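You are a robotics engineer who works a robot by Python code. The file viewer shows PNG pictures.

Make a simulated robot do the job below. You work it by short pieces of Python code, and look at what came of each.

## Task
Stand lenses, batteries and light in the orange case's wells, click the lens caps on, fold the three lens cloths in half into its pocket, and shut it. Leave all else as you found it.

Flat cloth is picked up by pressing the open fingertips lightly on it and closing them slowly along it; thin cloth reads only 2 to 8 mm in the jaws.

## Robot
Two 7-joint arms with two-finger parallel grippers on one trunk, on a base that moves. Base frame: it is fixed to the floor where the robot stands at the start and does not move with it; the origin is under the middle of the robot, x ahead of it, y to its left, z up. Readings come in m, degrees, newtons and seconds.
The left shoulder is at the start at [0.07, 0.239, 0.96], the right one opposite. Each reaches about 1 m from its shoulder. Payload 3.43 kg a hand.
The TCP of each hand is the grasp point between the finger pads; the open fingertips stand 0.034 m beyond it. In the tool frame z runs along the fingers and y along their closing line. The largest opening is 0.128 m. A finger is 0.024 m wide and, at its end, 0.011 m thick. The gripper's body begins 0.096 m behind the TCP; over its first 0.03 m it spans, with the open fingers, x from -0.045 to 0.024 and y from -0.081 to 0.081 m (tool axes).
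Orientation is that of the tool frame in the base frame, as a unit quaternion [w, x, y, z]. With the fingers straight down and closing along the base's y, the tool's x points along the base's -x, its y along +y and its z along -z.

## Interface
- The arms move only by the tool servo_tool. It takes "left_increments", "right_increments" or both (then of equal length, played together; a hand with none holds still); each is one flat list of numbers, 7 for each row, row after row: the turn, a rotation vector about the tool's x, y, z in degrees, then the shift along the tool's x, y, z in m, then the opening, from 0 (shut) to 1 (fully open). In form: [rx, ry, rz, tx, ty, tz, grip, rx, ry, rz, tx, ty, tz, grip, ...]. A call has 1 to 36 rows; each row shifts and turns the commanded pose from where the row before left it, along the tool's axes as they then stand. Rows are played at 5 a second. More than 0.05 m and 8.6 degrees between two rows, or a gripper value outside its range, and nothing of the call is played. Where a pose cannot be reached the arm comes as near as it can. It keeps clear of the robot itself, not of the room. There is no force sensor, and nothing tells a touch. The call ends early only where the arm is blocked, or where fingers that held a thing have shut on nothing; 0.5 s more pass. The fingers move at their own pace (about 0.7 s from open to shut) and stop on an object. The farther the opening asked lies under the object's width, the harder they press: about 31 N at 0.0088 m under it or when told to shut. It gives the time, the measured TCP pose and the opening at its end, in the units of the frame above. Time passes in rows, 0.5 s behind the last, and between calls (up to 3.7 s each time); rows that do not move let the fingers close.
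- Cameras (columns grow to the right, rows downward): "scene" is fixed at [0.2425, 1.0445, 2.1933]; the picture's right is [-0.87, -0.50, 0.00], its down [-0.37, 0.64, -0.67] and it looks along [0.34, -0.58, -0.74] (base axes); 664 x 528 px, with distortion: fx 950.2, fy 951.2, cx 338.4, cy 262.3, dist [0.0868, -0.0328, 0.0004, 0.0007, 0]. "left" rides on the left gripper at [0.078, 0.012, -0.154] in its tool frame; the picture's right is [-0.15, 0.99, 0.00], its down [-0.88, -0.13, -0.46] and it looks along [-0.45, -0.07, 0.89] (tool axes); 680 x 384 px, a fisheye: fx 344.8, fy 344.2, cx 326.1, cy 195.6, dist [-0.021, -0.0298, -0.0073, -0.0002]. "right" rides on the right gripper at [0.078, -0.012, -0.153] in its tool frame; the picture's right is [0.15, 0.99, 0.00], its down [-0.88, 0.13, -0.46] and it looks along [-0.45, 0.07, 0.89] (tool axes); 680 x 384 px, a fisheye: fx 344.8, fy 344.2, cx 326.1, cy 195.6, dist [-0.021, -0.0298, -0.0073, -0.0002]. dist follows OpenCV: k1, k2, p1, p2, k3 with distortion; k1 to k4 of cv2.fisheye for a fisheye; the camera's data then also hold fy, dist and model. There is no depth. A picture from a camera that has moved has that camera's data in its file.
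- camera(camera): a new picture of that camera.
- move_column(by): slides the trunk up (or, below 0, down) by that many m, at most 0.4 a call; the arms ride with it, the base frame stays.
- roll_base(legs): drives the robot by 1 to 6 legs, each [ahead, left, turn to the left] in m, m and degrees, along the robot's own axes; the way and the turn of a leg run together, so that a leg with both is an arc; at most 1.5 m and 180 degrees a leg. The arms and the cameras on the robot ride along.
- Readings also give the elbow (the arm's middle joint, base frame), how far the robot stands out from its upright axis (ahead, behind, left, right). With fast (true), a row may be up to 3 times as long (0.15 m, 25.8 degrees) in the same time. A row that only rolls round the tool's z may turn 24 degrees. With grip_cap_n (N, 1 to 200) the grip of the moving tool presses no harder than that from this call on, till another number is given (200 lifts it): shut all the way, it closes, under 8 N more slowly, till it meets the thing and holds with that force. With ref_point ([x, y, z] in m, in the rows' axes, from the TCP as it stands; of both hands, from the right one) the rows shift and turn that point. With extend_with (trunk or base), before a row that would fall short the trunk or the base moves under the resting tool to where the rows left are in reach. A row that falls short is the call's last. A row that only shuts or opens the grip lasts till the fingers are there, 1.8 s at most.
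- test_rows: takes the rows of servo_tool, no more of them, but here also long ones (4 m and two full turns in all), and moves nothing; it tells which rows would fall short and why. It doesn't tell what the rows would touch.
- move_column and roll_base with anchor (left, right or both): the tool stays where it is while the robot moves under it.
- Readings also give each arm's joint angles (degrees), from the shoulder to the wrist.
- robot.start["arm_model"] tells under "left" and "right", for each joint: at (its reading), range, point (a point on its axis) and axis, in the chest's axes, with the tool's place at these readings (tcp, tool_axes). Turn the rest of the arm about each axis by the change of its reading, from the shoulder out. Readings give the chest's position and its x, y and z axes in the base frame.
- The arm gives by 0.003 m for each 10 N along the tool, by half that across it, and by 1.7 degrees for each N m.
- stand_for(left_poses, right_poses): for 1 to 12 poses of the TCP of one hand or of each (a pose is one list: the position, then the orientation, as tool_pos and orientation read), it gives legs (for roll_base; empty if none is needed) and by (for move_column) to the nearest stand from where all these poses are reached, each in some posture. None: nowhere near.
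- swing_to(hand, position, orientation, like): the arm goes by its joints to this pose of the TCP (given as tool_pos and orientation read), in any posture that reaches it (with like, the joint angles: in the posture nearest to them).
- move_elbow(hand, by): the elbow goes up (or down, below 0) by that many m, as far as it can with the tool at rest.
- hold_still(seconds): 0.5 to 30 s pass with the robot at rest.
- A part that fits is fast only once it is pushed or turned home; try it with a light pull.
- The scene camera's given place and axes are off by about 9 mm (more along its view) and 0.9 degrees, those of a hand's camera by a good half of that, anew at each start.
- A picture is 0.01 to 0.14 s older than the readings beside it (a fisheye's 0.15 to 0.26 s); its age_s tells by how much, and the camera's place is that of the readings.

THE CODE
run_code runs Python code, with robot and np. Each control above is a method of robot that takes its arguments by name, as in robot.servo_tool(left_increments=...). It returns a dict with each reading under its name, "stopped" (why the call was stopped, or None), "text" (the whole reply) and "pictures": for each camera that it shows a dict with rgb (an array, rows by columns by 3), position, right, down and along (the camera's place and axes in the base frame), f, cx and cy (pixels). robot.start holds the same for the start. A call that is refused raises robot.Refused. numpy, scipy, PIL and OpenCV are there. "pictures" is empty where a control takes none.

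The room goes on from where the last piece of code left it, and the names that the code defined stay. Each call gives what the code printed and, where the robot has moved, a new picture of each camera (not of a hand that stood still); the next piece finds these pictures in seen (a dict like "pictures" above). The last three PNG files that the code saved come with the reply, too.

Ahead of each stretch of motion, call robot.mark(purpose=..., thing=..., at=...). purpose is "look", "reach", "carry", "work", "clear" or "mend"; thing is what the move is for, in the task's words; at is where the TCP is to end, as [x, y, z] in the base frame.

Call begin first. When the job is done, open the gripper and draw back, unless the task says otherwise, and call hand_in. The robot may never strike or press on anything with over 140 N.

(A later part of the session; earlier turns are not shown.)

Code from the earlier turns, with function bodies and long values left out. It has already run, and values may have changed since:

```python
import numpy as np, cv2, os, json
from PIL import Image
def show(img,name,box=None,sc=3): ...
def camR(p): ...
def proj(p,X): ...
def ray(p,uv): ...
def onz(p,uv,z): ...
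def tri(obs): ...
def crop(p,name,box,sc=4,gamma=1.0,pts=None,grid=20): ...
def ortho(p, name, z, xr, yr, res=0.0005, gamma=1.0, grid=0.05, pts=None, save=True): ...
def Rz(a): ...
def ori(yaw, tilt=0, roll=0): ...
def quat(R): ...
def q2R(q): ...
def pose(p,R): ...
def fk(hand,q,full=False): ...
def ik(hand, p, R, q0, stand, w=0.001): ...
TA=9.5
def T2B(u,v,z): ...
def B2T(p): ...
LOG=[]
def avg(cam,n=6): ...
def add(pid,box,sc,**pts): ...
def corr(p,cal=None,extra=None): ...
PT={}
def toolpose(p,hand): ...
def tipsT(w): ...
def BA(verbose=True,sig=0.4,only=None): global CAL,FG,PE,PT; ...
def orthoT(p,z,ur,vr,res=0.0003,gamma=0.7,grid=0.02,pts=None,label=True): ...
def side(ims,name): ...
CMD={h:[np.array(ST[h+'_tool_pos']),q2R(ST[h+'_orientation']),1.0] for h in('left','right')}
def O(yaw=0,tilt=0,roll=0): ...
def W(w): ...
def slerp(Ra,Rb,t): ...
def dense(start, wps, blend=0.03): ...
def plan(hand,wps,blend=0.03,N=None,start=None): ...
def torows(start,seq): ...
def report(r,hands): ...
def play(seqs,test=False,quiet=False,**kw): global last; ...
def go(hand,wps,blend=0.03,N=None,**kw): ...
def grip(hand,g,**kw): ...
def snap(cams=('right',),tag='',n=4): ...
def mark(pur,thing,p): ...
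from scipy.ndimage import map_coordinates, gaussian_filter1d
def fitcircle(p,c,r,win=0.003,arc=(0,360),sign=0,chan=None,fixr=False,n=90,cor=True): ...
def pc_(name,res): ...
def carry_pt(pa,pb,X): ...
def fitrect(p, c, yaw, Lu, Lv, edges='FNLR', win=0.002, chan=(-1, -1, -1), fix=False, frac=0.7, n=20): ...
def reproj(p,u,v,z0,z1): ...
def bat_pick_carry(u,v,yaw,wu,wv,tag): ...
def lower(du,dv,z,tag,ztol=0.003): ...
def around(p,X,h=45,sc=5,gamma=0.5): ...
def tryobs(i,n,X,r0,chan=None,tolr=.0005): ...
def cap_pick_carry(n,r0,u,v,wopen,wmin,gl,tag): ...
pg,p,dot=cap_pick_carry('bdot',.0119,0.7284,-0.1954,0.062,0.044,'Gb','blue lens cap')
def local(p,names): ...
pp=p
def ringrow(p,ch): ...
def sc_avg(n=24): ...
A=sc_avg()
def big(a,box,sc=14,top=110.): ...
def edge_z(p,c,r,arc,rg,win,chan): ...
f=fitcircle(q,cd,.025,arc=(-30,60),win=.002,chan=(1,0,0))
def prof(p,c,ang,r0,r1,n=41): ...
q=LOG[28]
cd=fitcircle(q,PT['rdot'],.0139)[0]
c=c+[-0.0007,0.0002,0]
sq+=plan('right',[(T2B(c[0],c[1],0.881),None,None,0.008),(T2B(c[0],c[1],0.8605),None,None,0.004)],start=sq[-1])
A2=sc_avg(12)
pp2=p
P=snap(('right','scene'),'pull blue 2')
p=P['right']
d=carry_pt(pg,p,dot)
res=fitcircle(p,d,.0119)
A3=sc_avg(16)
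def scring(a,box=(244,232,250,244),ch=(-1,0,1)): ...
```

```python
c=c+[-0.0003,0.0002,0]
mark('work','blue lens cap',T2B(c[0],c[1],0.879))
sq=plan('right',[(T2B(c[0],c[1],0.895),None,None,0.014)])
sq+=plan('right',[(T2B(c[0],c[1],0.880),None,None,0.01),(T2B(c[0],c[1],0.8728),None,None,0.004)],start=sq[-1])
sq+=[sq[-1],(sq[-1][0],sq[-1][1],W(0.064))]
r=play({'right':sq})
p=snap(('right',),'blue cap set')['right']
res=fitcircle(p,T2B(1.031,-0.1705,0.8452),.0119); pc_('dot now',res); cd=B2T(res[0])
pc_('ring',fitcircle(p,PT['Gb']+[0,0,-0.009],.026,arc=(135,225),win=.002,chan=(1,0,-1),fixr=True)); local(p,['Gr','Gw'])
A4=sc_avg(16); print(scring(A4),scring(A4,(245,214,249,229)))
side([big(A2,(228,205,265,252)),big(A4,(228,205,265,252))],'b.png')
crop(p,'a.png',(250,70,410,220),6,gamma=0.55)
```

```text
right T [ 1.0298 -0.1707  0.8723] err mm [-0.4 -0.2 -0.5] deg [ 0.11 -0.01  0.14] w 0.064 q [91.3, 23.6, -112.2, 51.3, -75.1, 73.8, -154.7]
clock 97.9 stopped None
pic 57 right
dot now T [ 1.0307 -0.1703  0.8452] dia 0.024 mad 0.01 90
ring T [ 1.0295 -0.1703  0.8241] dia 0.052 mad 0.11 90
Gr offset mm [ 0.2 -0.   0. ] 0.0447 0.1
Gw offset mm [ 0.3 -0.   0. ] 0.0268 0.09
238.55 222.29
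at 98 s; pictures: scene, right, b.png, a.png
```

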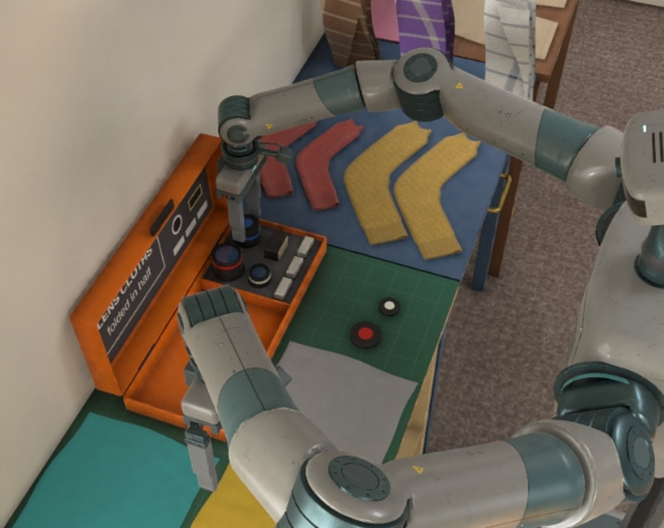

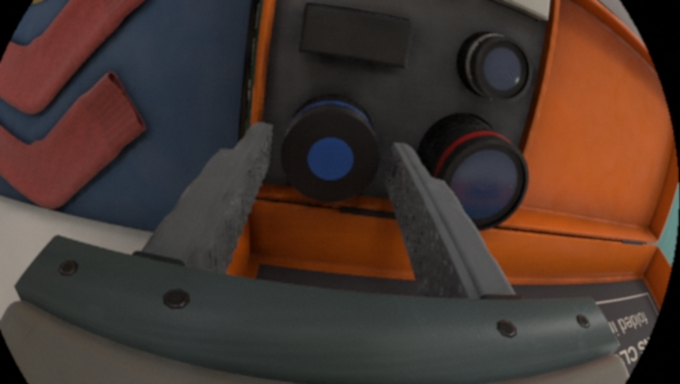

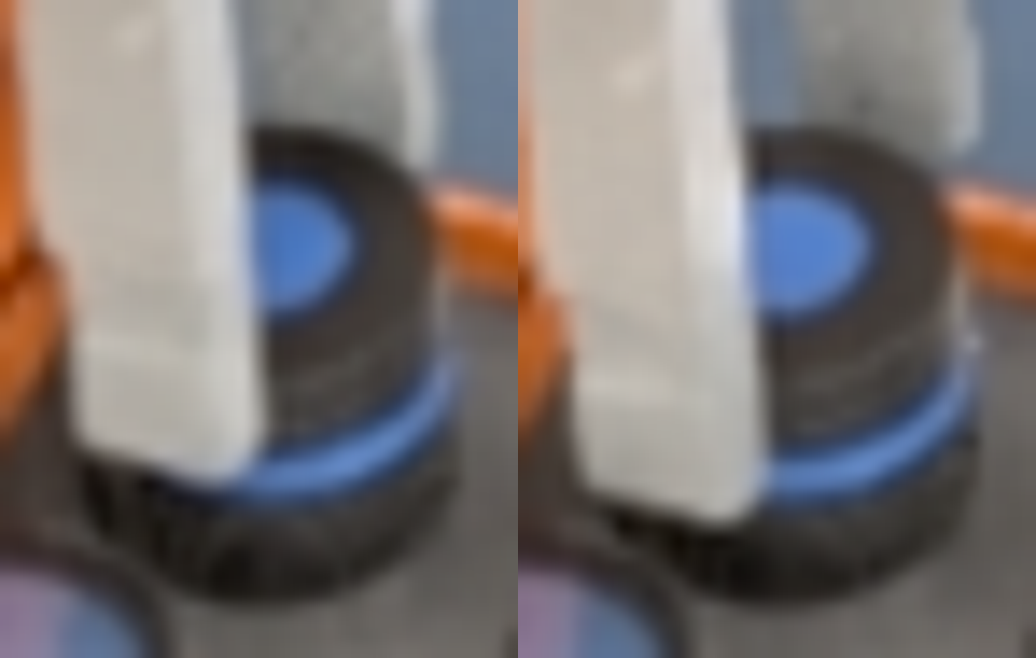

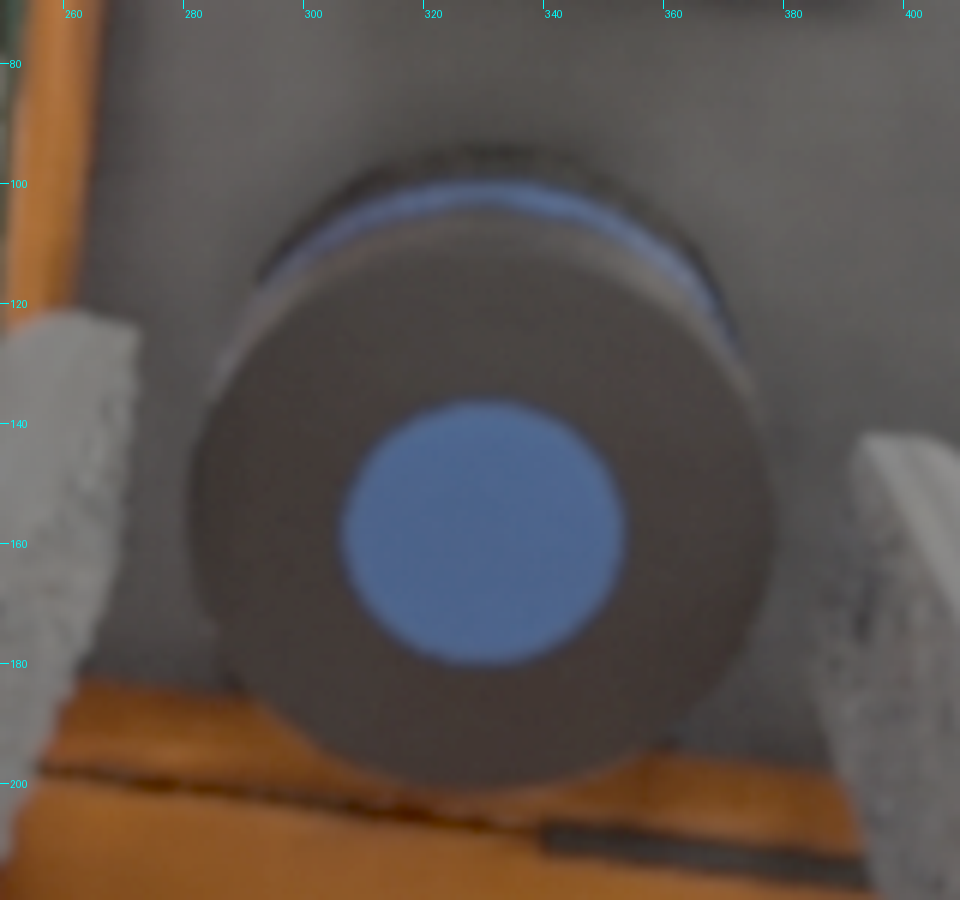

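```python
c=np.array([cd[0]+0.0003,cd[1],0])
sq=plan('right',[(T2B(c[0],c[1],0.888),None,None,0.015)])
sq+=[(sq[-1][0],sq[-1][1],0.0)]
sq+=plan('right',[(T2B(c[0],c[1],0.8715),None,None,0.004)],start=sq[-1])
r=play({'right':sq})
p=snap(('right',),'blue cap tip press')['right']
pc_('ring',fitcircle(p,PT['Gb']+[0,0,-0.009],.026,arc=(135,225),win=.002,chan=(1,0,-1),fixr=True)); local(p,['Gr','Gw'])
A5=sc_avg(16); print(scring(A5))
side([big(A4,(228,205,265,252)),big(A5,(228,205,265,252))],'b.png')
crop(p,'a.png',(250,70,410,220),6,gamma=0.55)
```

```text
right T [ 1.0309 -0.1706  0.8817] err mm [-0.1 -0.3 10.2] deg [-0.01 -0.11  0.14] w 0.0 q [91.6, 23.2, -111.6, 50.2, -75.1, 74.7, -155.3]
clock 100.9 stopped None
pic 58 right
ring T [ 1.0296 -0.17    0.8241] dia 0.052 mad 0.12 90
Gr offset mm [0.4 0.4 0. ] 0.0449 0.09
Gw offset mm [0.3 0.3 0. ] 0.0269 0.09
238.54
at 101 s; pictures: scene, right, b.png, a.png
```

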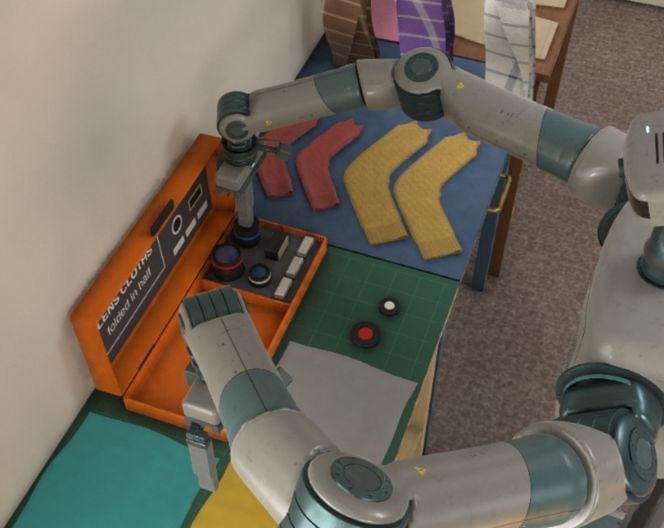

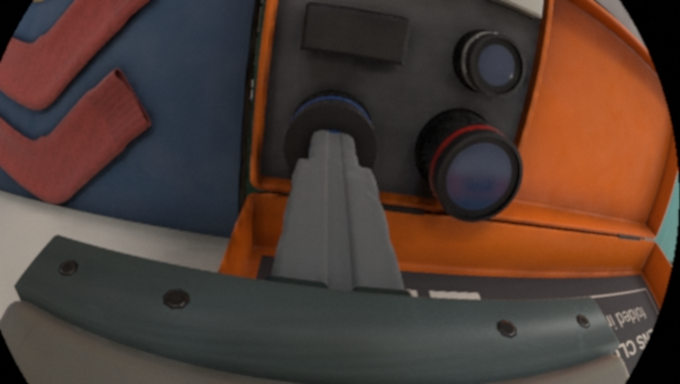

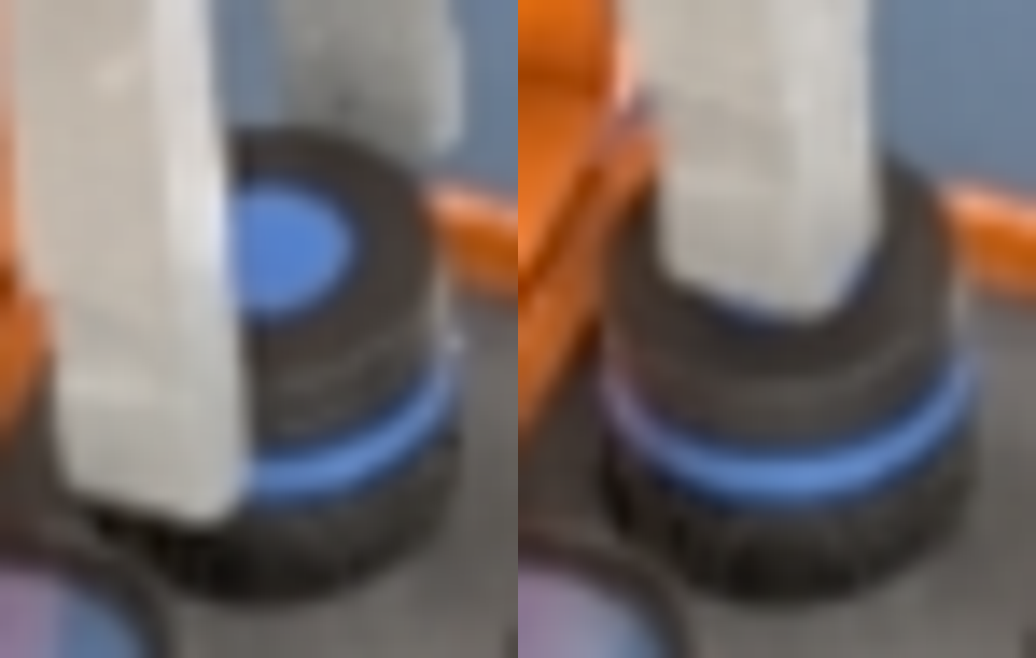

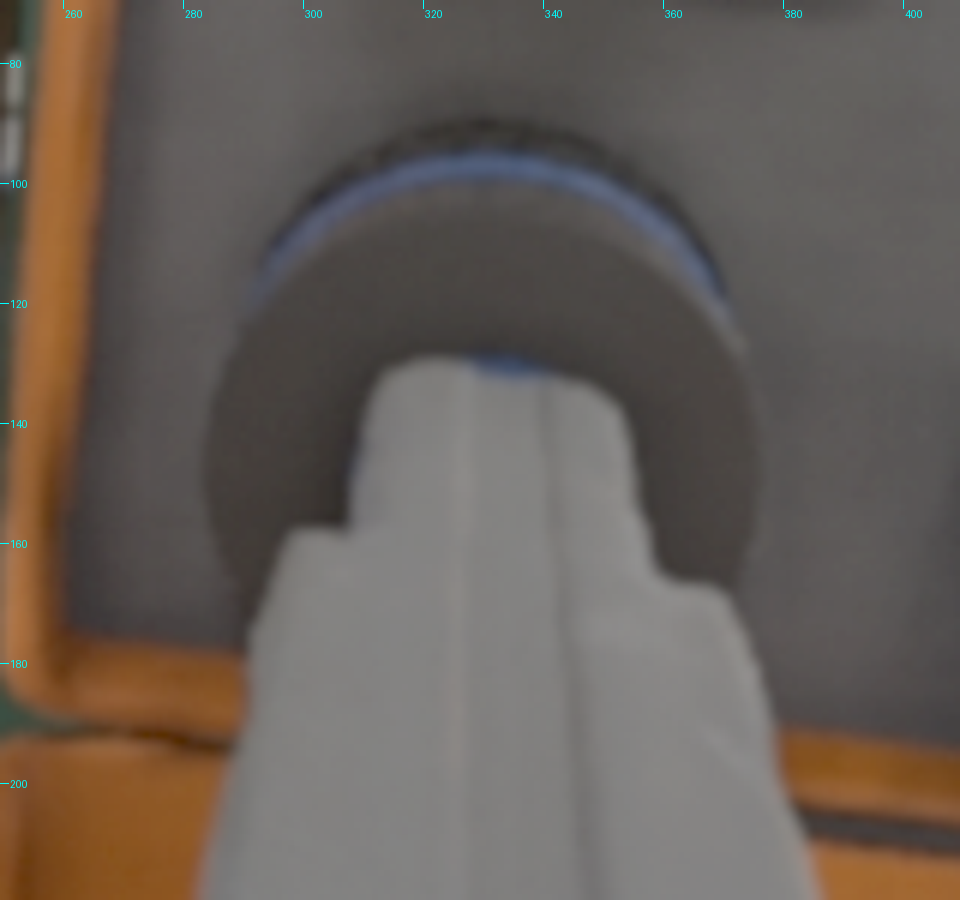

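```python
sq=plan('right',[(T2B(c[0],c[1],0.889),None,None,0.012)])
sq+=[(sq[-1][0],sq[-1][1],W(0.064))]
r=play({'right':sq})
p=snap(('right',),'blue cap after tip press')['right']
res=fitcircle(p,T2B(1.031,-0.1705,0.8452),.0119); pc_('dot now',res); local(p,['Gr','Gw'])
A6=sc_avg(16); print(scring(A6),scring(A6,(245,214,249,229)))
side([big(A4,(228,205,265,252)),big(A6,(228,205,265,252))],'b.png')
sq=plan('right',[(T2B(c[0],c[1],0.8745),None,None,0.01)])
sq+=[sq[-1],(sq[-1][0],sq[-1][1],0.0)]
r=play({'right':sq},grip_cap_n=15)
A7=sc_avg(12); print(scring(A7),scring(A7,(245,214,249,229)))
r=go('right',[(T2B(c[0],c[1],0.8795),None,None,0.002)])
A8=sc_avg(12); print(scring(A8),scring(A8,(245,214,249,229)))
side([big(A7,(228,205,265,252)),big(A8,(228,205,265,252))],'a.png')
```

```text
right T [ 1.0309 -0.1705  0.8888] err mm [-0.1 -0.2 -0.2] deg [ 0.1  -0.12  0.14] w 0.0635 q [92.5, 23.9, -111.5, 51.9, -75.3, 75.1, -154.4]
clock 102.2 stopped None
pic 59 right
dot now T [ 1.0306 -0.1704  0.8452] dia 0.0238 mad 0.02 90
Gr offset mm [ 0.6 -0.1  0. ] 0.0447 0.1
Gw offset mm [ 0.7 -0.2  0. ] 0.0267 0.08
238.52 222.72
right T [ 1.0312 -0.1706  0.8749] err mm [ 0.2 -0.3  0.4] deg [0.   0.   0.14] w 0.0503 q [91.2, 23.5, -111.4, 50.9, -75.6, 74.3, -154.8]
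clock 104.5 stopped None
238.55 222.68
right T [ 1.0309 -0.1708  0.8785] err mm [-0.  -0.5 -1. ] deg [ 0.22 -0.13  0.14] w 0.0503 q [91.5, 23.8, -111.3, 51.4, -75.6, 74.5, -154.6]
clock 105.7 stopped None
237.41 221.41
at 106 s; pictures: scene, right, b.png, a.png
```

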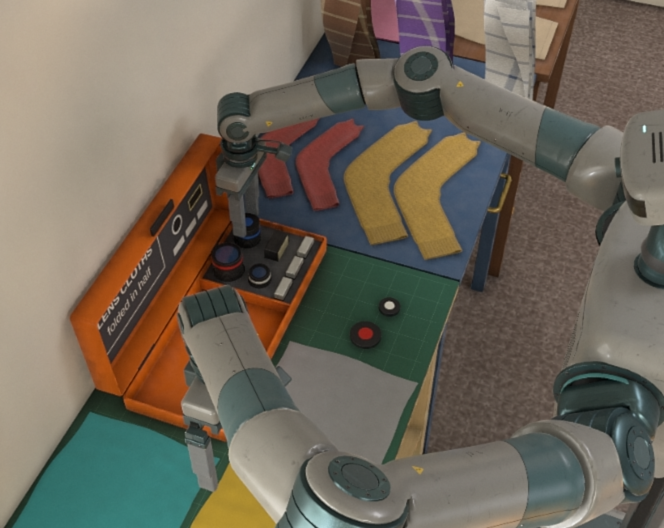

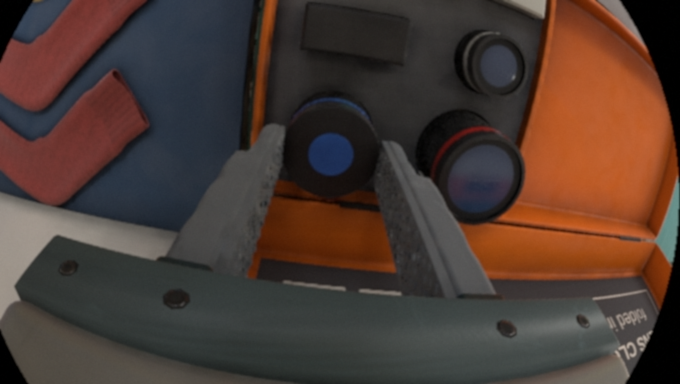

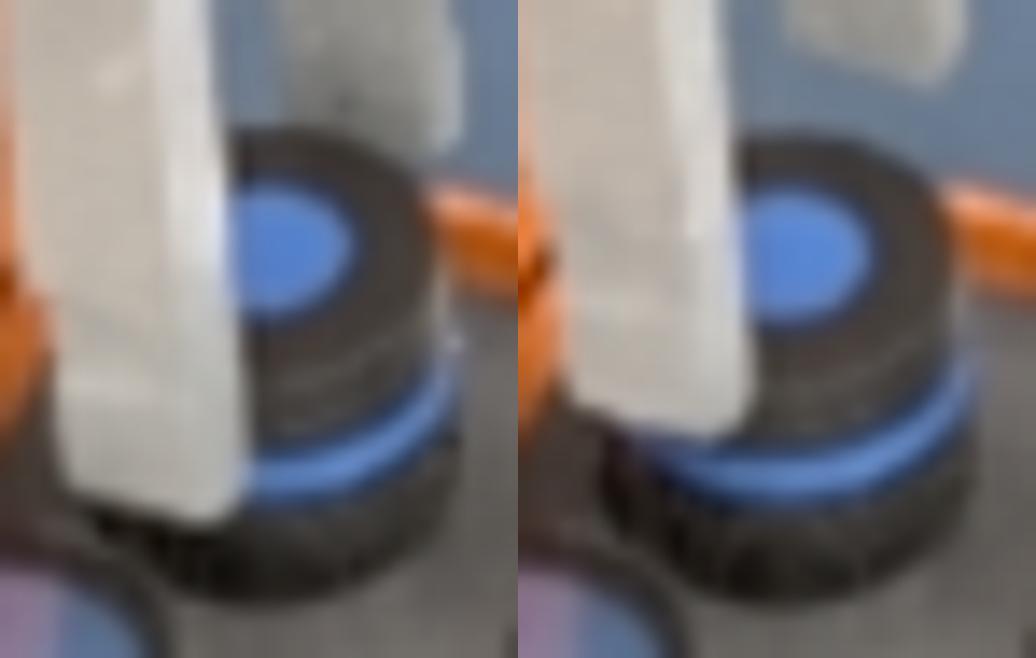

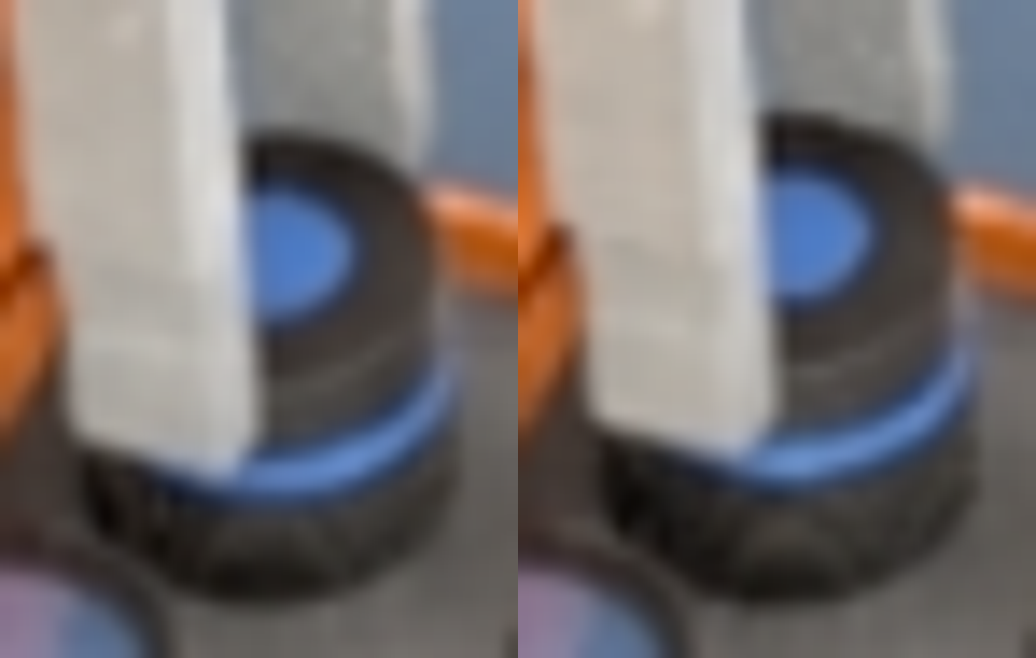

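```python
mark('clear','blue lens cap',T2B(c[0],c[1],0.91))
sq=plan('right',[(T2B(c[0],c[1],0.8742),None,None,0.004)])
sq+=[sq[-1],(sq[-1][0],sq[-1][1],W(0.064))]
play({'right':sq},quiet=True)
mark('reach','red lens cap',T2B(0.7296,-0.0368,0.8195))
r=go('right',[(T2B(c[0],c[1],0.92),),(T2B(0.7302,-0.0368,0.91),O(0),W(0.074)),(T2B(0.7302,-0.0368,0.845),None,None,0.025)],blend=0.03)
P=snap(('right','scene'),'hover rcap');p=P['right']
res=fitcircle(p,PT['rdot'],.0139);pc_('rdot',res)
A9=sc_avg(12); print(scring(A9),scring(A9,(245,214,249,229)))
crop(P['scene'],'a.png',(190,190,400,340),6,gamma=0.7)
```

```text
right T [ 0.7292 -0.0362  0.8454] err mm [-1.   0.6  0.4] deg [ 0.32 -0.26  0.26] w 0.0732 q [97.1, 31.7, -119.6, 121.0, -98.9, 64.5, -90.3]
clock 110.8 stopped None
pic 60 right
pic 61 scene
rdot T [ 0.7293 -0.037   0.7887] dia 0.0273 mad 0.01 90
238.53 222.79
at 111 s; pictures: scene, right, a.png
```

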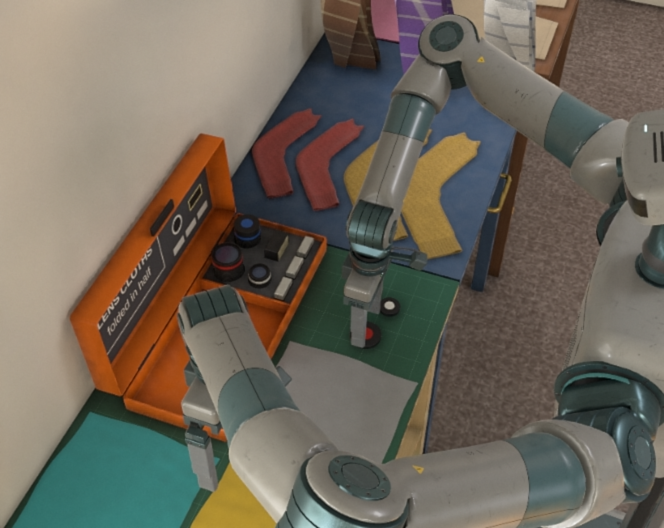

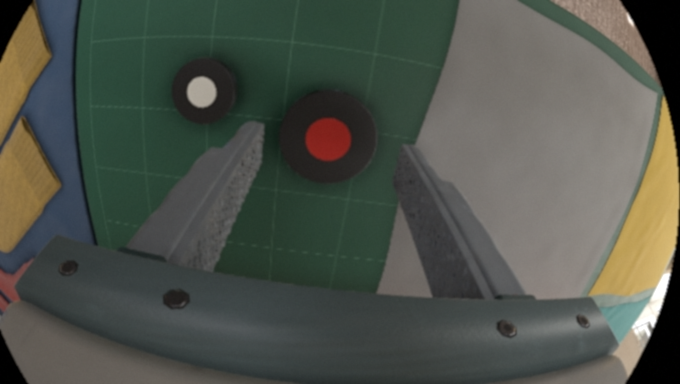

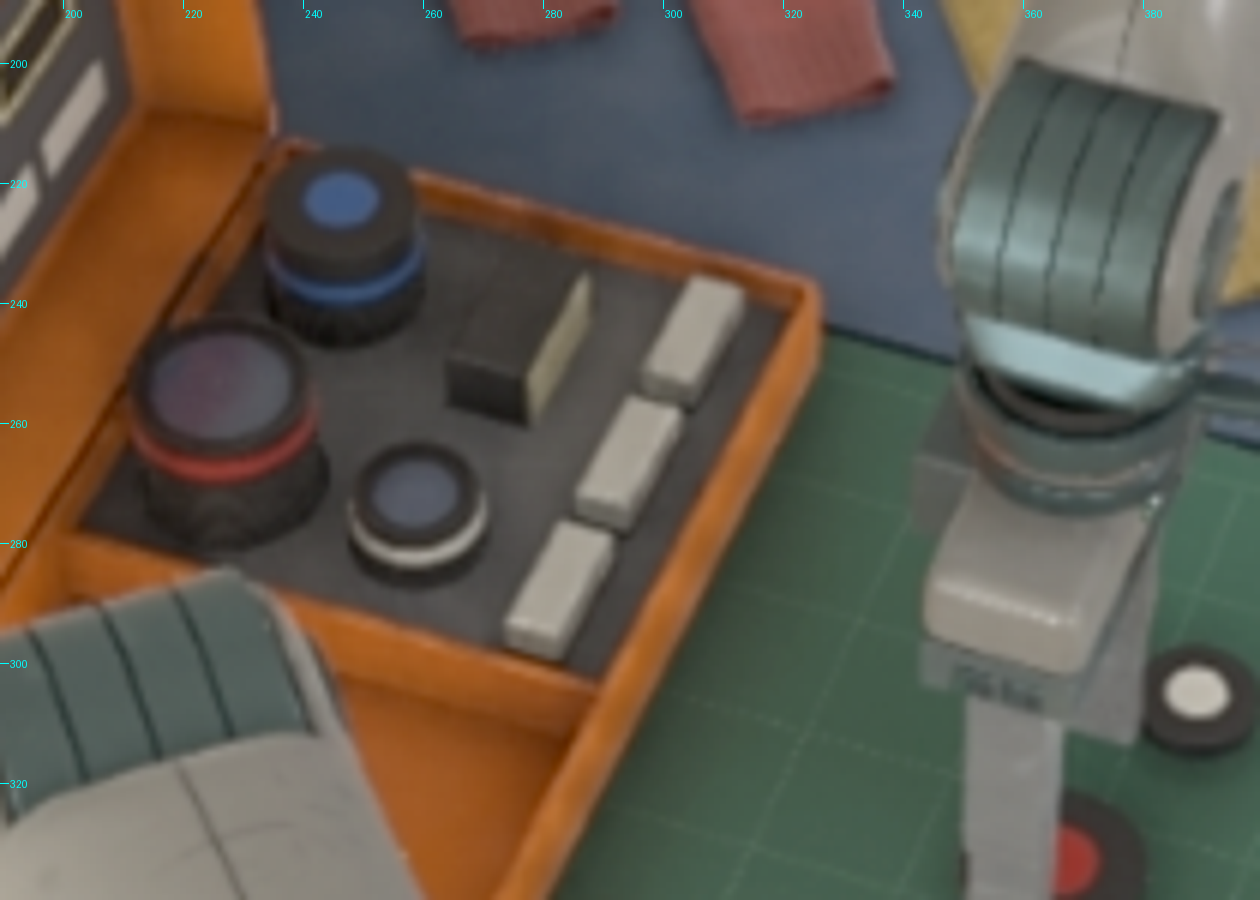

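```python
def cap_pick_carry(n,r0,u,v,wopen,wmin,gl,tag,zg=0.8188):
    g=T2B(u,v,zg)
    sq=plan('right',[(g,O(0),W(wopen),0.012)]); sq+=[(g,O(0),W(wopen)),(g,O(0),0.0)]
    r=play({'right':sq},grip_cap_n=200)
    pg=snap(('right',),'grip '+tag)['right']
    res=fitcircle(pg,PT[n],r0); pc_('dot in grip',res); dot=res[0]
    assert wmin<r['right_width']<wopen-0.005
    t=B2T(PT[gl]); zt=t[2]+0.042
    mark('carry',tag,T2B(t[0],t[1],zt))
    r=go('right',[(T2B(u,v,0.92),),(T2B(t[0],t[1],0.925),),(T2B(t[0],t[1],zt+0.018),None,None,0.015)],blend=0.04)
    p=snap(('right',),'over lens '+tag)['right']
    d=carry_pt(pg,p,dot); print('dot pred',B2T(d).round(4)); res=fitcircle(p,d,r0); pc_('dot now',res)
    crop(p,'a.png',(220,50,440,240),5,gamma=0.55)
    return pg,p,dot
pg,p,dot=cap_pick_carry('rdot',.0139,0.7302,-0.0374,0.070,0.052,'Gr','red lens cap')
local(p,['Gw'])
for q in(LOG[16],p):
    pc_('ring',fitcircle(q,PT['Gr']+[0,0,-0.009],.030,arc=(135,225),win=.002,chan=(-1,1,0),fixr=True))
pc_('glass 16',fitcircle(LOG[16],PT['Gr'],.0223,chan=(-1,-1,-1)))
```

```text
right T [ 0.7294 -0.0365  0.8192] err mm [-0.8  0.9  0.4] deg [0.24 0.1  0.14] w 0.0583 q [94.9, 30.8, -121.3, 119.4, -101.2, 62.7, -89.9]
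clock 112.8 stopped None
pic 62 right
dot in grip T [ 0.7303 -0.0361  0.7887] dia 0.0276 mad 0.09 90
right T [ 1.0303 -0.0795  0.9057] err mm [-0.7 -0.5  0.5] deg [0.24 0.1  0.14] w 0.0583 q [93.6, 16.6, -110.9, 51.6, -74.6, 76.5, -147.5]
clock 115.9 stopped None
pic 63 right
dot pred [ 1.031  -0.0793  0.8751]
dot now T [ 1.0311 -0.0793  0.8751] dia 0.0276 mad 0.01 90
Gw offset mm [ 0.5 -0.7  0. ] 0.0265 0.09
ring T [ 1.0309 -0.0792  0.8362] dia 0.06 mad 0.1 90
ring T [ 1.0302 -0.0796  0.8362] dia 0.06 mad 0.09 90
glass 16 T [ 1.0316 -0.0792  0.8452] dia 0.0448 mad 0.09 90
at 116 s; pictures: scene, right, a.png
```

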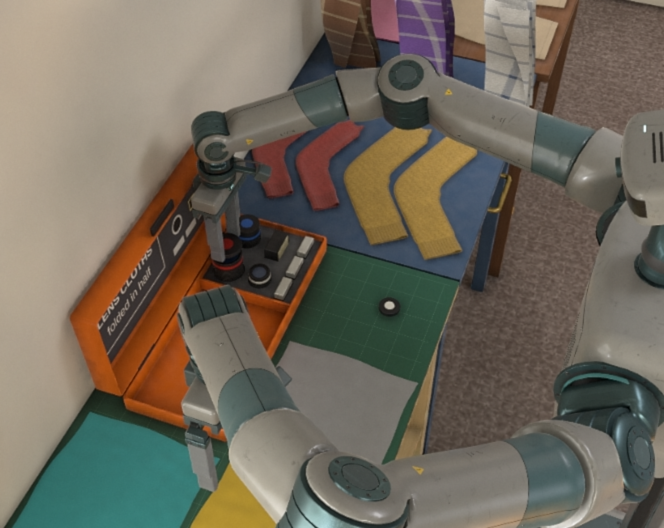

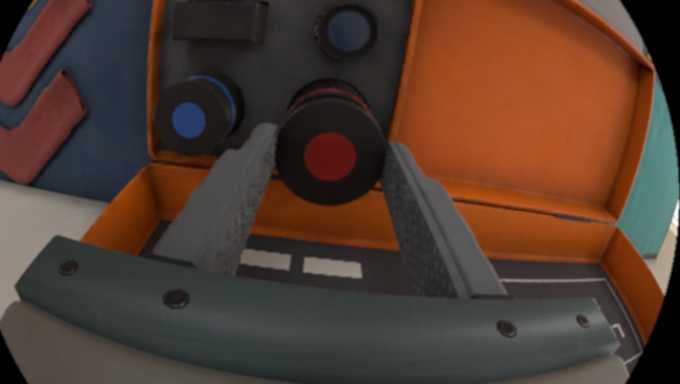

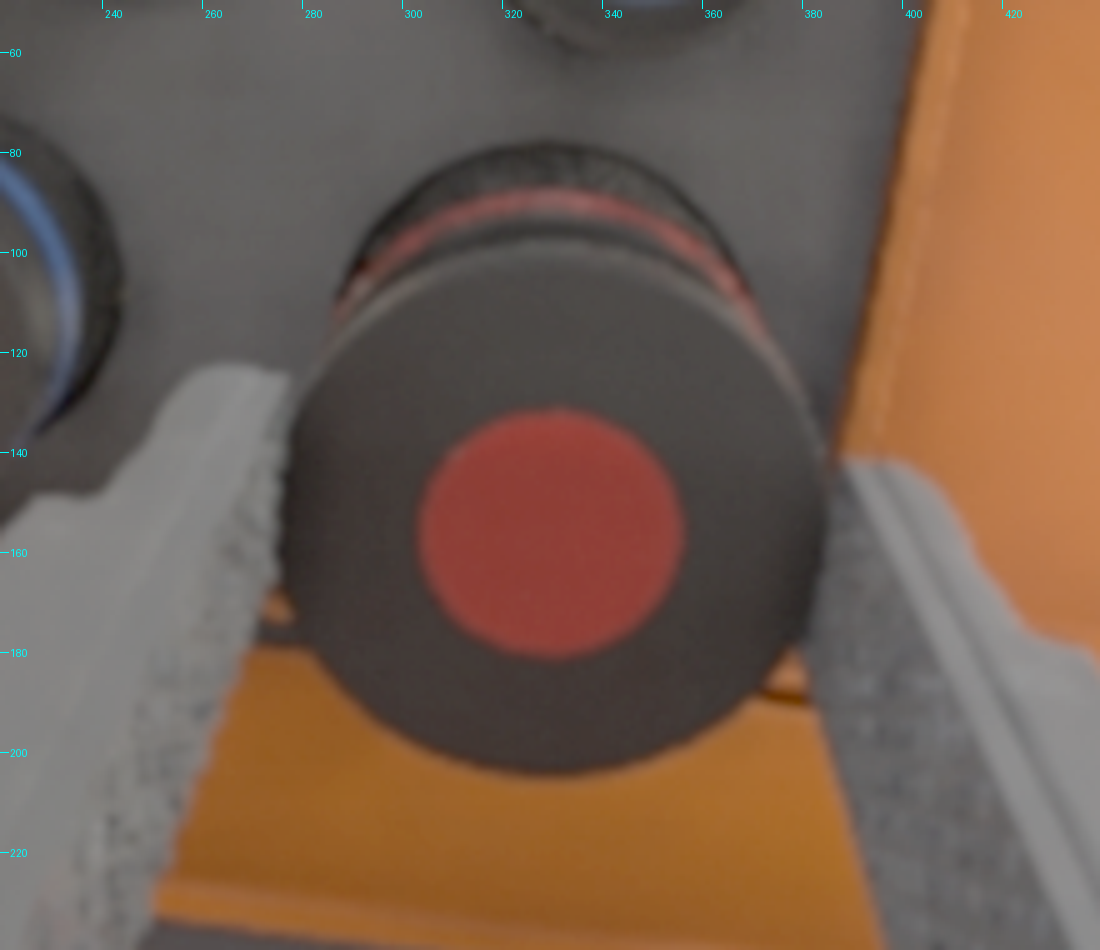

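```python
c=B2T(CMD['right'][0])+[-0.0003,-0.0003,0]
mark('work','red lens cap',T2B(c[0],c[1],0.887))
RB,RD=(224,263,231,273),(228,244,232,258)
def rr(a): return scring(a,RB,(1,-1,0)),scring(a,RD,(1,-1,0))
print(rr(A9))
r=go('right',[(T2B(c[0],c[1],0.897),None,None,0.006),(T2B(c[0],c[1],0.878),None,None,0.004)],blend=0.002)
p=snap(('right',),'press red')['right']
d=carry_pt(pg,p,dot); print('dot pred',B2T(d).round(4)); res=fitcircle(p,d,.0139); pc_('dot now',res)
B1=sc_avg(12); print(rr(B1)); zc=r['right_tool_pos'][2]
r=go('right',[(T2B(c[0],c[1],zc-0.001),None,None,0.006),(T2B(c[0],c[1],zc+0.004),None,None,0.002)])
B2=sc_avg(12); print(rr(B2))
side([big(B1,(205,232,250,285),12),big(B2,(205,232,250,285),12)],'a.png')
```

```text
(np.float64(267.87), np.float64(250.2))
right T [ 1.0307 -0.0792  0.8871] err mm [-0.   0.2  9.1] deg [ 0.1  -0.12  0.14] w 0.0583 q [91.8, 16.0, -110.9, 50.2, -75.3, 75.3, -148.0]
clock 117.6 stopped None
pic 64 right
dot pred [ 1.0317 -0.0789  0.8565]
dot now T [ 1.0318 -0.0789  0.8565] dia 0.0277 mad 0.01 90
(np.float64(267.99), np.float64(249.91))
right T [ 1.0301 -0.0793  0.8907] err mm [-0.6  0.  -0.4] deg [0.24 0.1  0.14] w 0.0583 q [92.3, 16.5, -110.7, 51.2, -75.3, 75.6, -147.5]
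clock 119.2 stopped None
(np.float64(266.8), np.float64(248.7))
at 119 s; pictures: scene, right, a.png
```

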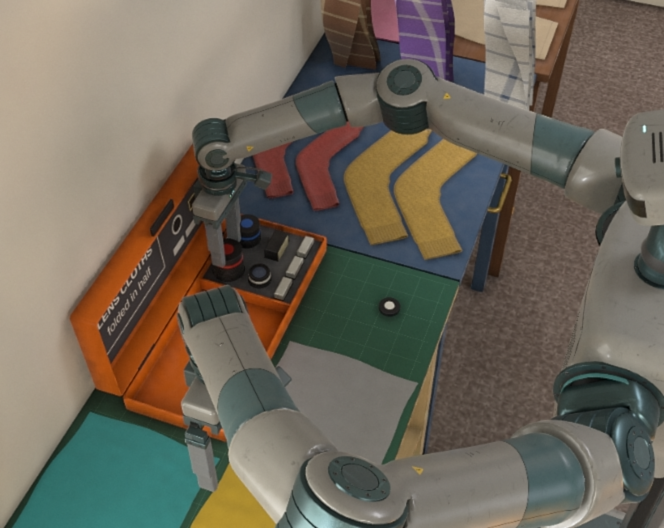

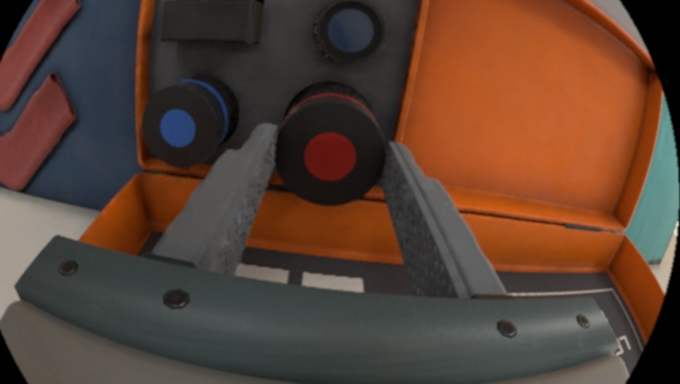

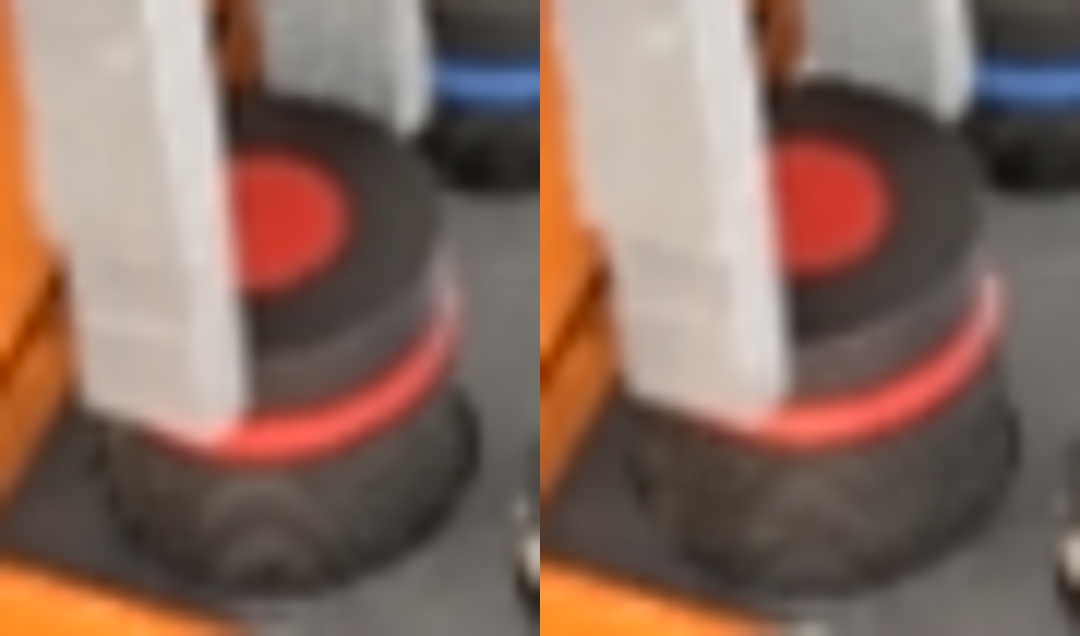

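```python
mark('clear','red lens cap',T2B(c[0],c[1],0.925))
sq=plan('right',[(T2B(c[0],c[1],zc-0.0008),None,None,0.004)])
sq+=[sq[-1],(sq[-1][0],sq[-1][1],W(0.070))]
play({'right':sq},quiet=True)
mark('reach','white lens cap',T2B(0.7095,-0.1172,0.819))
r=go('right',[(T2B(c[0],c[1],0.925),),(T2B(0.7101,-0.1172,0.91),O(0),W(0.056)),(T2B(0.7101,-0.1172,0.845),None,None,0.025)],blend=0.025)
P=snap(('right','scene'),'hover wcap');p=P['right']
res=fitcircle(p,PT['wdot'],.010);pc_('wdot',res)
B3=sc_avg(12); print(rr(B3))
d=B2T(res[0])-B2T(r['right_tool_pos']); cu=B2T(CMD['right'][0])+d; print(cu)
assert np.abs(d[:2]).max()<0.003
pg,p,dot=cap_pick_carry('wdot',.010,cu[0],cu[1],0.052,0.034,'Gw','white lens cap')
for q in(LOG[22],p):
    pc_('ring',fitcircle(q,PT['Gw']+[0,0,-0.009],.021,arc=(135,225),win=.002,chan=(-1,-1,-1),fixr=True))
pc_('glass 22',fitcircle(LOG[22],PT['Gw'],.0134,chan=(-1,-1,-1)))
```

```text
right T [ 0.7088 -0.1175  0.8444] err mm [-1.3 -0.3 -0.6] deg [ 0.23 -0.02  0.14] w 0.0573 q [98.4, 43.6, -122.8, 126.5, -101.9, 64.6, -96.3]
clock 123.6 stopped None
pic 65 right
pic 66 scene
wdot T [ 0.7094 -0.1174  0.7886] dia 0.0196 mad 0.09 90
(np.float64(268.09), np.float64(249.99))
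[ 0.71071184 -0.11709638  0.78920047]
right T [ 0.7101 -0.1173  0.8184] err mm [-0.6 -0.2 -0.4] deg [0.13 0.22 0.14] w 0.0403 q [95.3, 42.8, -123.4, 124.6, -104.6, 63.4, -96.1]
clock 126.4 stopped None
pic 67 right
dot in grip T [ 0.7097 -0.1172  0.7886] dia 0.0195 mad 0.01 90
right T [ 0.9628 -0.0767  0.8822] err mm [-0.2  0.4 -1. ] deg [ 0.22 -0.13 -0.32] w 0.0403 q [95.3, 24.4, -113.5, 73.8, -79.0, 70.7, -133.1]
clock 129.6 stopped None
pic 68 right
dot pred [ 0.9626 -0.0764  0.8525]
dot now T [ 0.9626 -0.0764  0.8525] dia 0.0196 mad 0.01 90
ring T [ 0.9629 -0.077   0.8142] dia 0.042 mad 0.1 90
ring T [ 0.963  -0.077   0.8142] dia 0.042 mad 0.1 90
glass 22 T [ 0.9635 -0.077   0.8232] dia 0.0268 mad 0.09 90
at 130 s; pictures: scene, right, a.png
```

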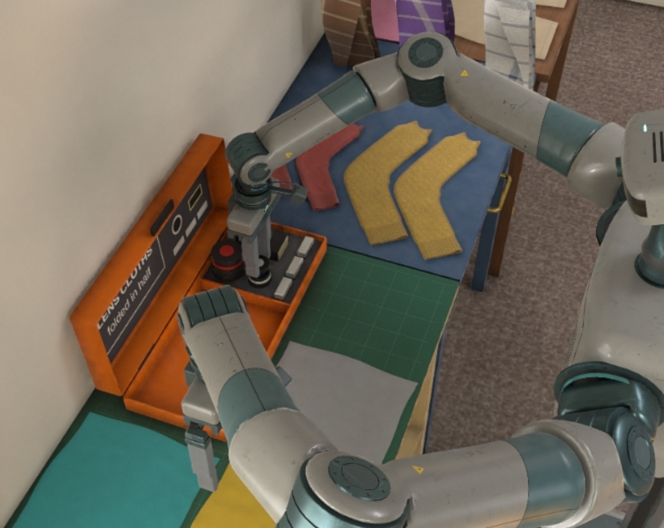

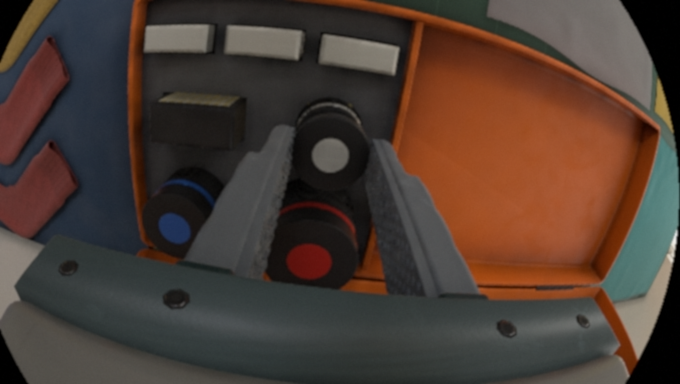

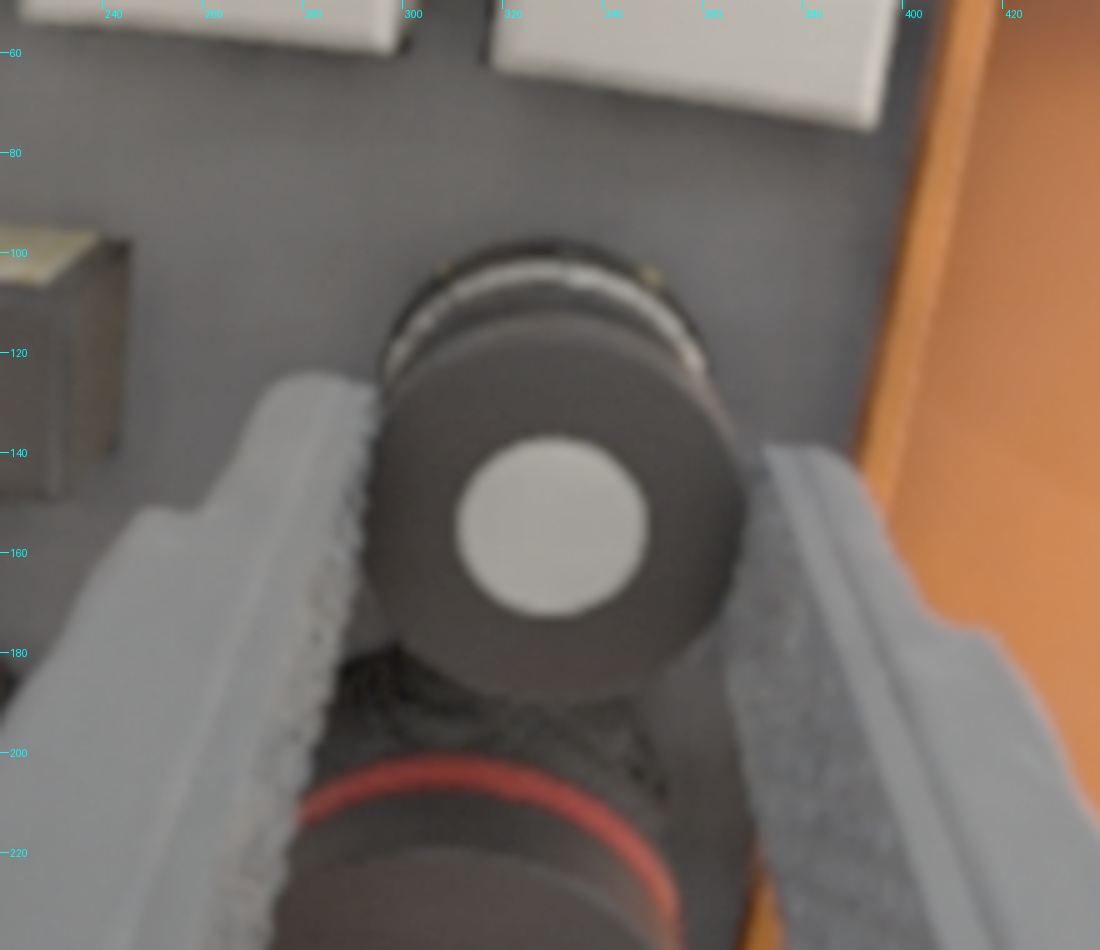

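```python
c=B2T(CMD['right'][0])+[0.0008,-0.0006,0]
mark('work','white lens cap',T2B(c[0],c[1],0.8645))
def ww(a): return scring(a,(258,277,262,287),(1,1,1)) , scring(a,(259,260,262,274),(1,1,1))
r=go('right',[(T2B(c[0],c[1],0.875),None,None,0.006),(T2B(c[0],c[1],0.8565),None,None,0.004)],blend=0.002)
p=snap(('right',),'press white')['right']
d=carry_pt(pg,p,dot); print('dot pred',B2T(d).round(4)); res=fitcircle(p,d,.0098); pc_('dot now',res)
B1=sc_avg(12); print(ww(B3),ww(B1)); zc=r['right_tool_pos'][2]
r=go('right',[(T2B(c[0],c[1],zc),None,None,0.006),(T2B(c[0],c[1],zc+0.005),None,None,0.002)])
B2=sc_avg(12); print(ww(B2))
side([big(B1,(238,250,280,295),14,160),big(B2,(238,250,280,295),14,160)],'a.png')
```

```text
right T [ 0.9634 -0.077   0.8646] err mm [-0.3  0.7  8.1] deg [ 0.22 -0.13 -0.32] w 0.0403 q [93.5, 23.9, -113.6, 72.2, -79.7, 69.7, -133.7]
clock 131.4 stopped None
pic 69 right
dot pred [ 0.9632 -0.0768  0.835 ]
dot now T [ 0.9632 -0.0768  0.835 ] dia 0.0196 mad 0.0 90
(np.float64(282.18), np.float64(267.94)) (np.float64(281.3), np.float64(267.96))
right T [ 0.9638 -0.0778  0.869 ] err mm [ 0.1 -0.2 -0.6] deg [ 0.22 -0.13 -0.32] w 0.0403 q [94.0, 24.3, -113.4, 73.1, -79.8, 70.0, -133.4]
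clock 133.0 stopped None
(np.float64(280.36), np.float64(266.36))
at 133 s; pictures: scene, right, a.png
```

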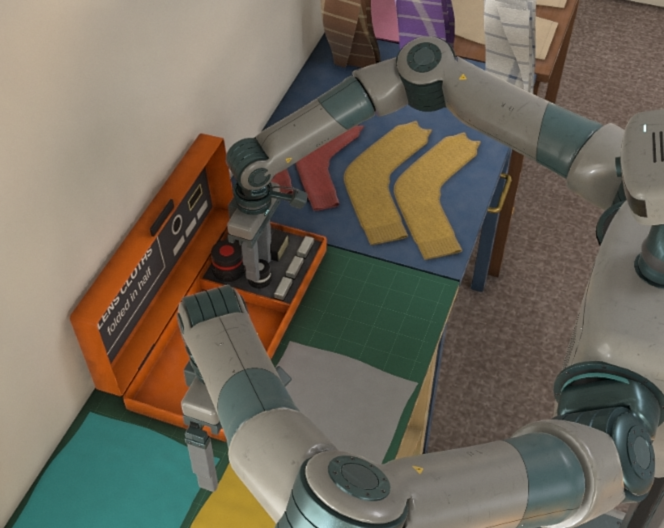

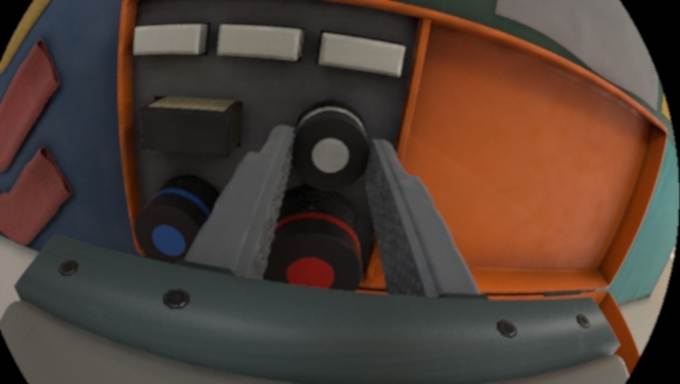

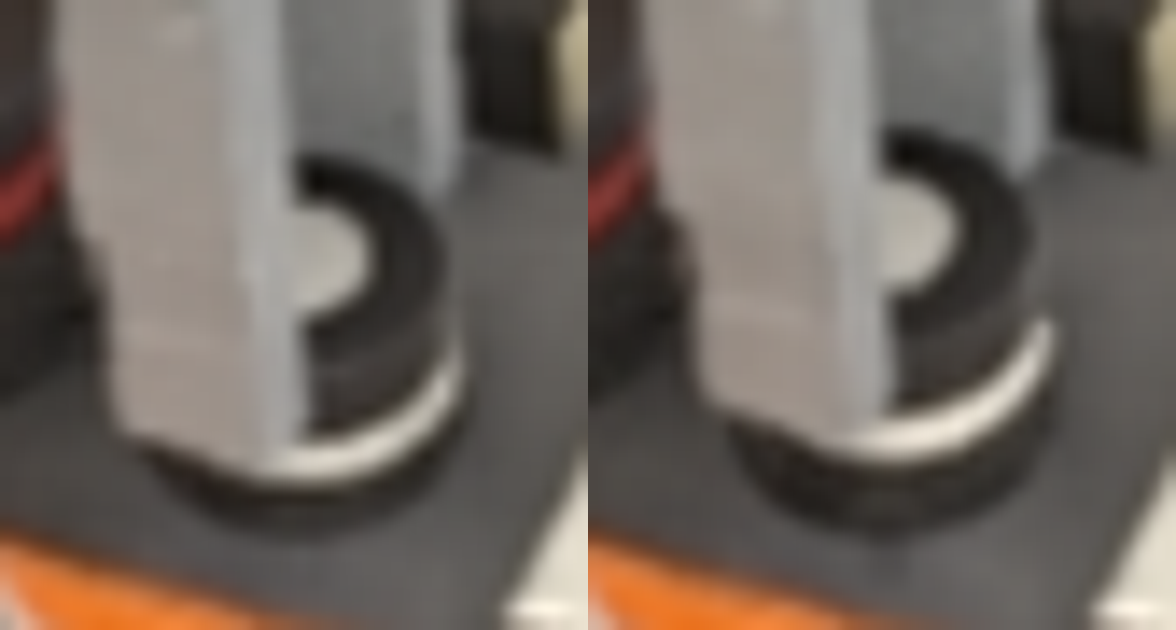

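```python
mark('clear','white lens cap',T2B(c[0],c[1],0.92))
sq=plan('right',[(T2B(c[0],c[1],zc-0.0003),None,None,0.004)])
sq+=[sq[-1],(sq[-1][0],sq[-1][1],W(0.052))]
play({'right':sq})
P=snap(('right','left','scene'),'caps done')
orthoT(LOG[2],0.808,(0.84,1.14),(-0.1,0.33),res=0.0004,gamma=0.8).save('a.png')
orthoT(P['left'],0.78,(0.56,1.18),(-0.05,0.6),res=0.0006,gamma=0.8,grid=0.05).save('b.png')
orthoT(P['right'],0.808,(0.84,1.14),(-0.1,0.33),res=0.0004,gamma=0.8).save('c.png')
```

```text
right T [ 0.9632 -0.0774  0.8638] err mm [-0.5  0.2 -0.5] deg [ 0.23 -0.02  0.26] w 0.0522 q [93.5, 24.1, -113.4, 72.9, -80.0, 69.8, -133.8]
clock 134.8 stopped None
pic 70 right
pic 71 left
pic 72 scene
at 135 s; pictures: scene, right, a.png, b.png, c.png
```

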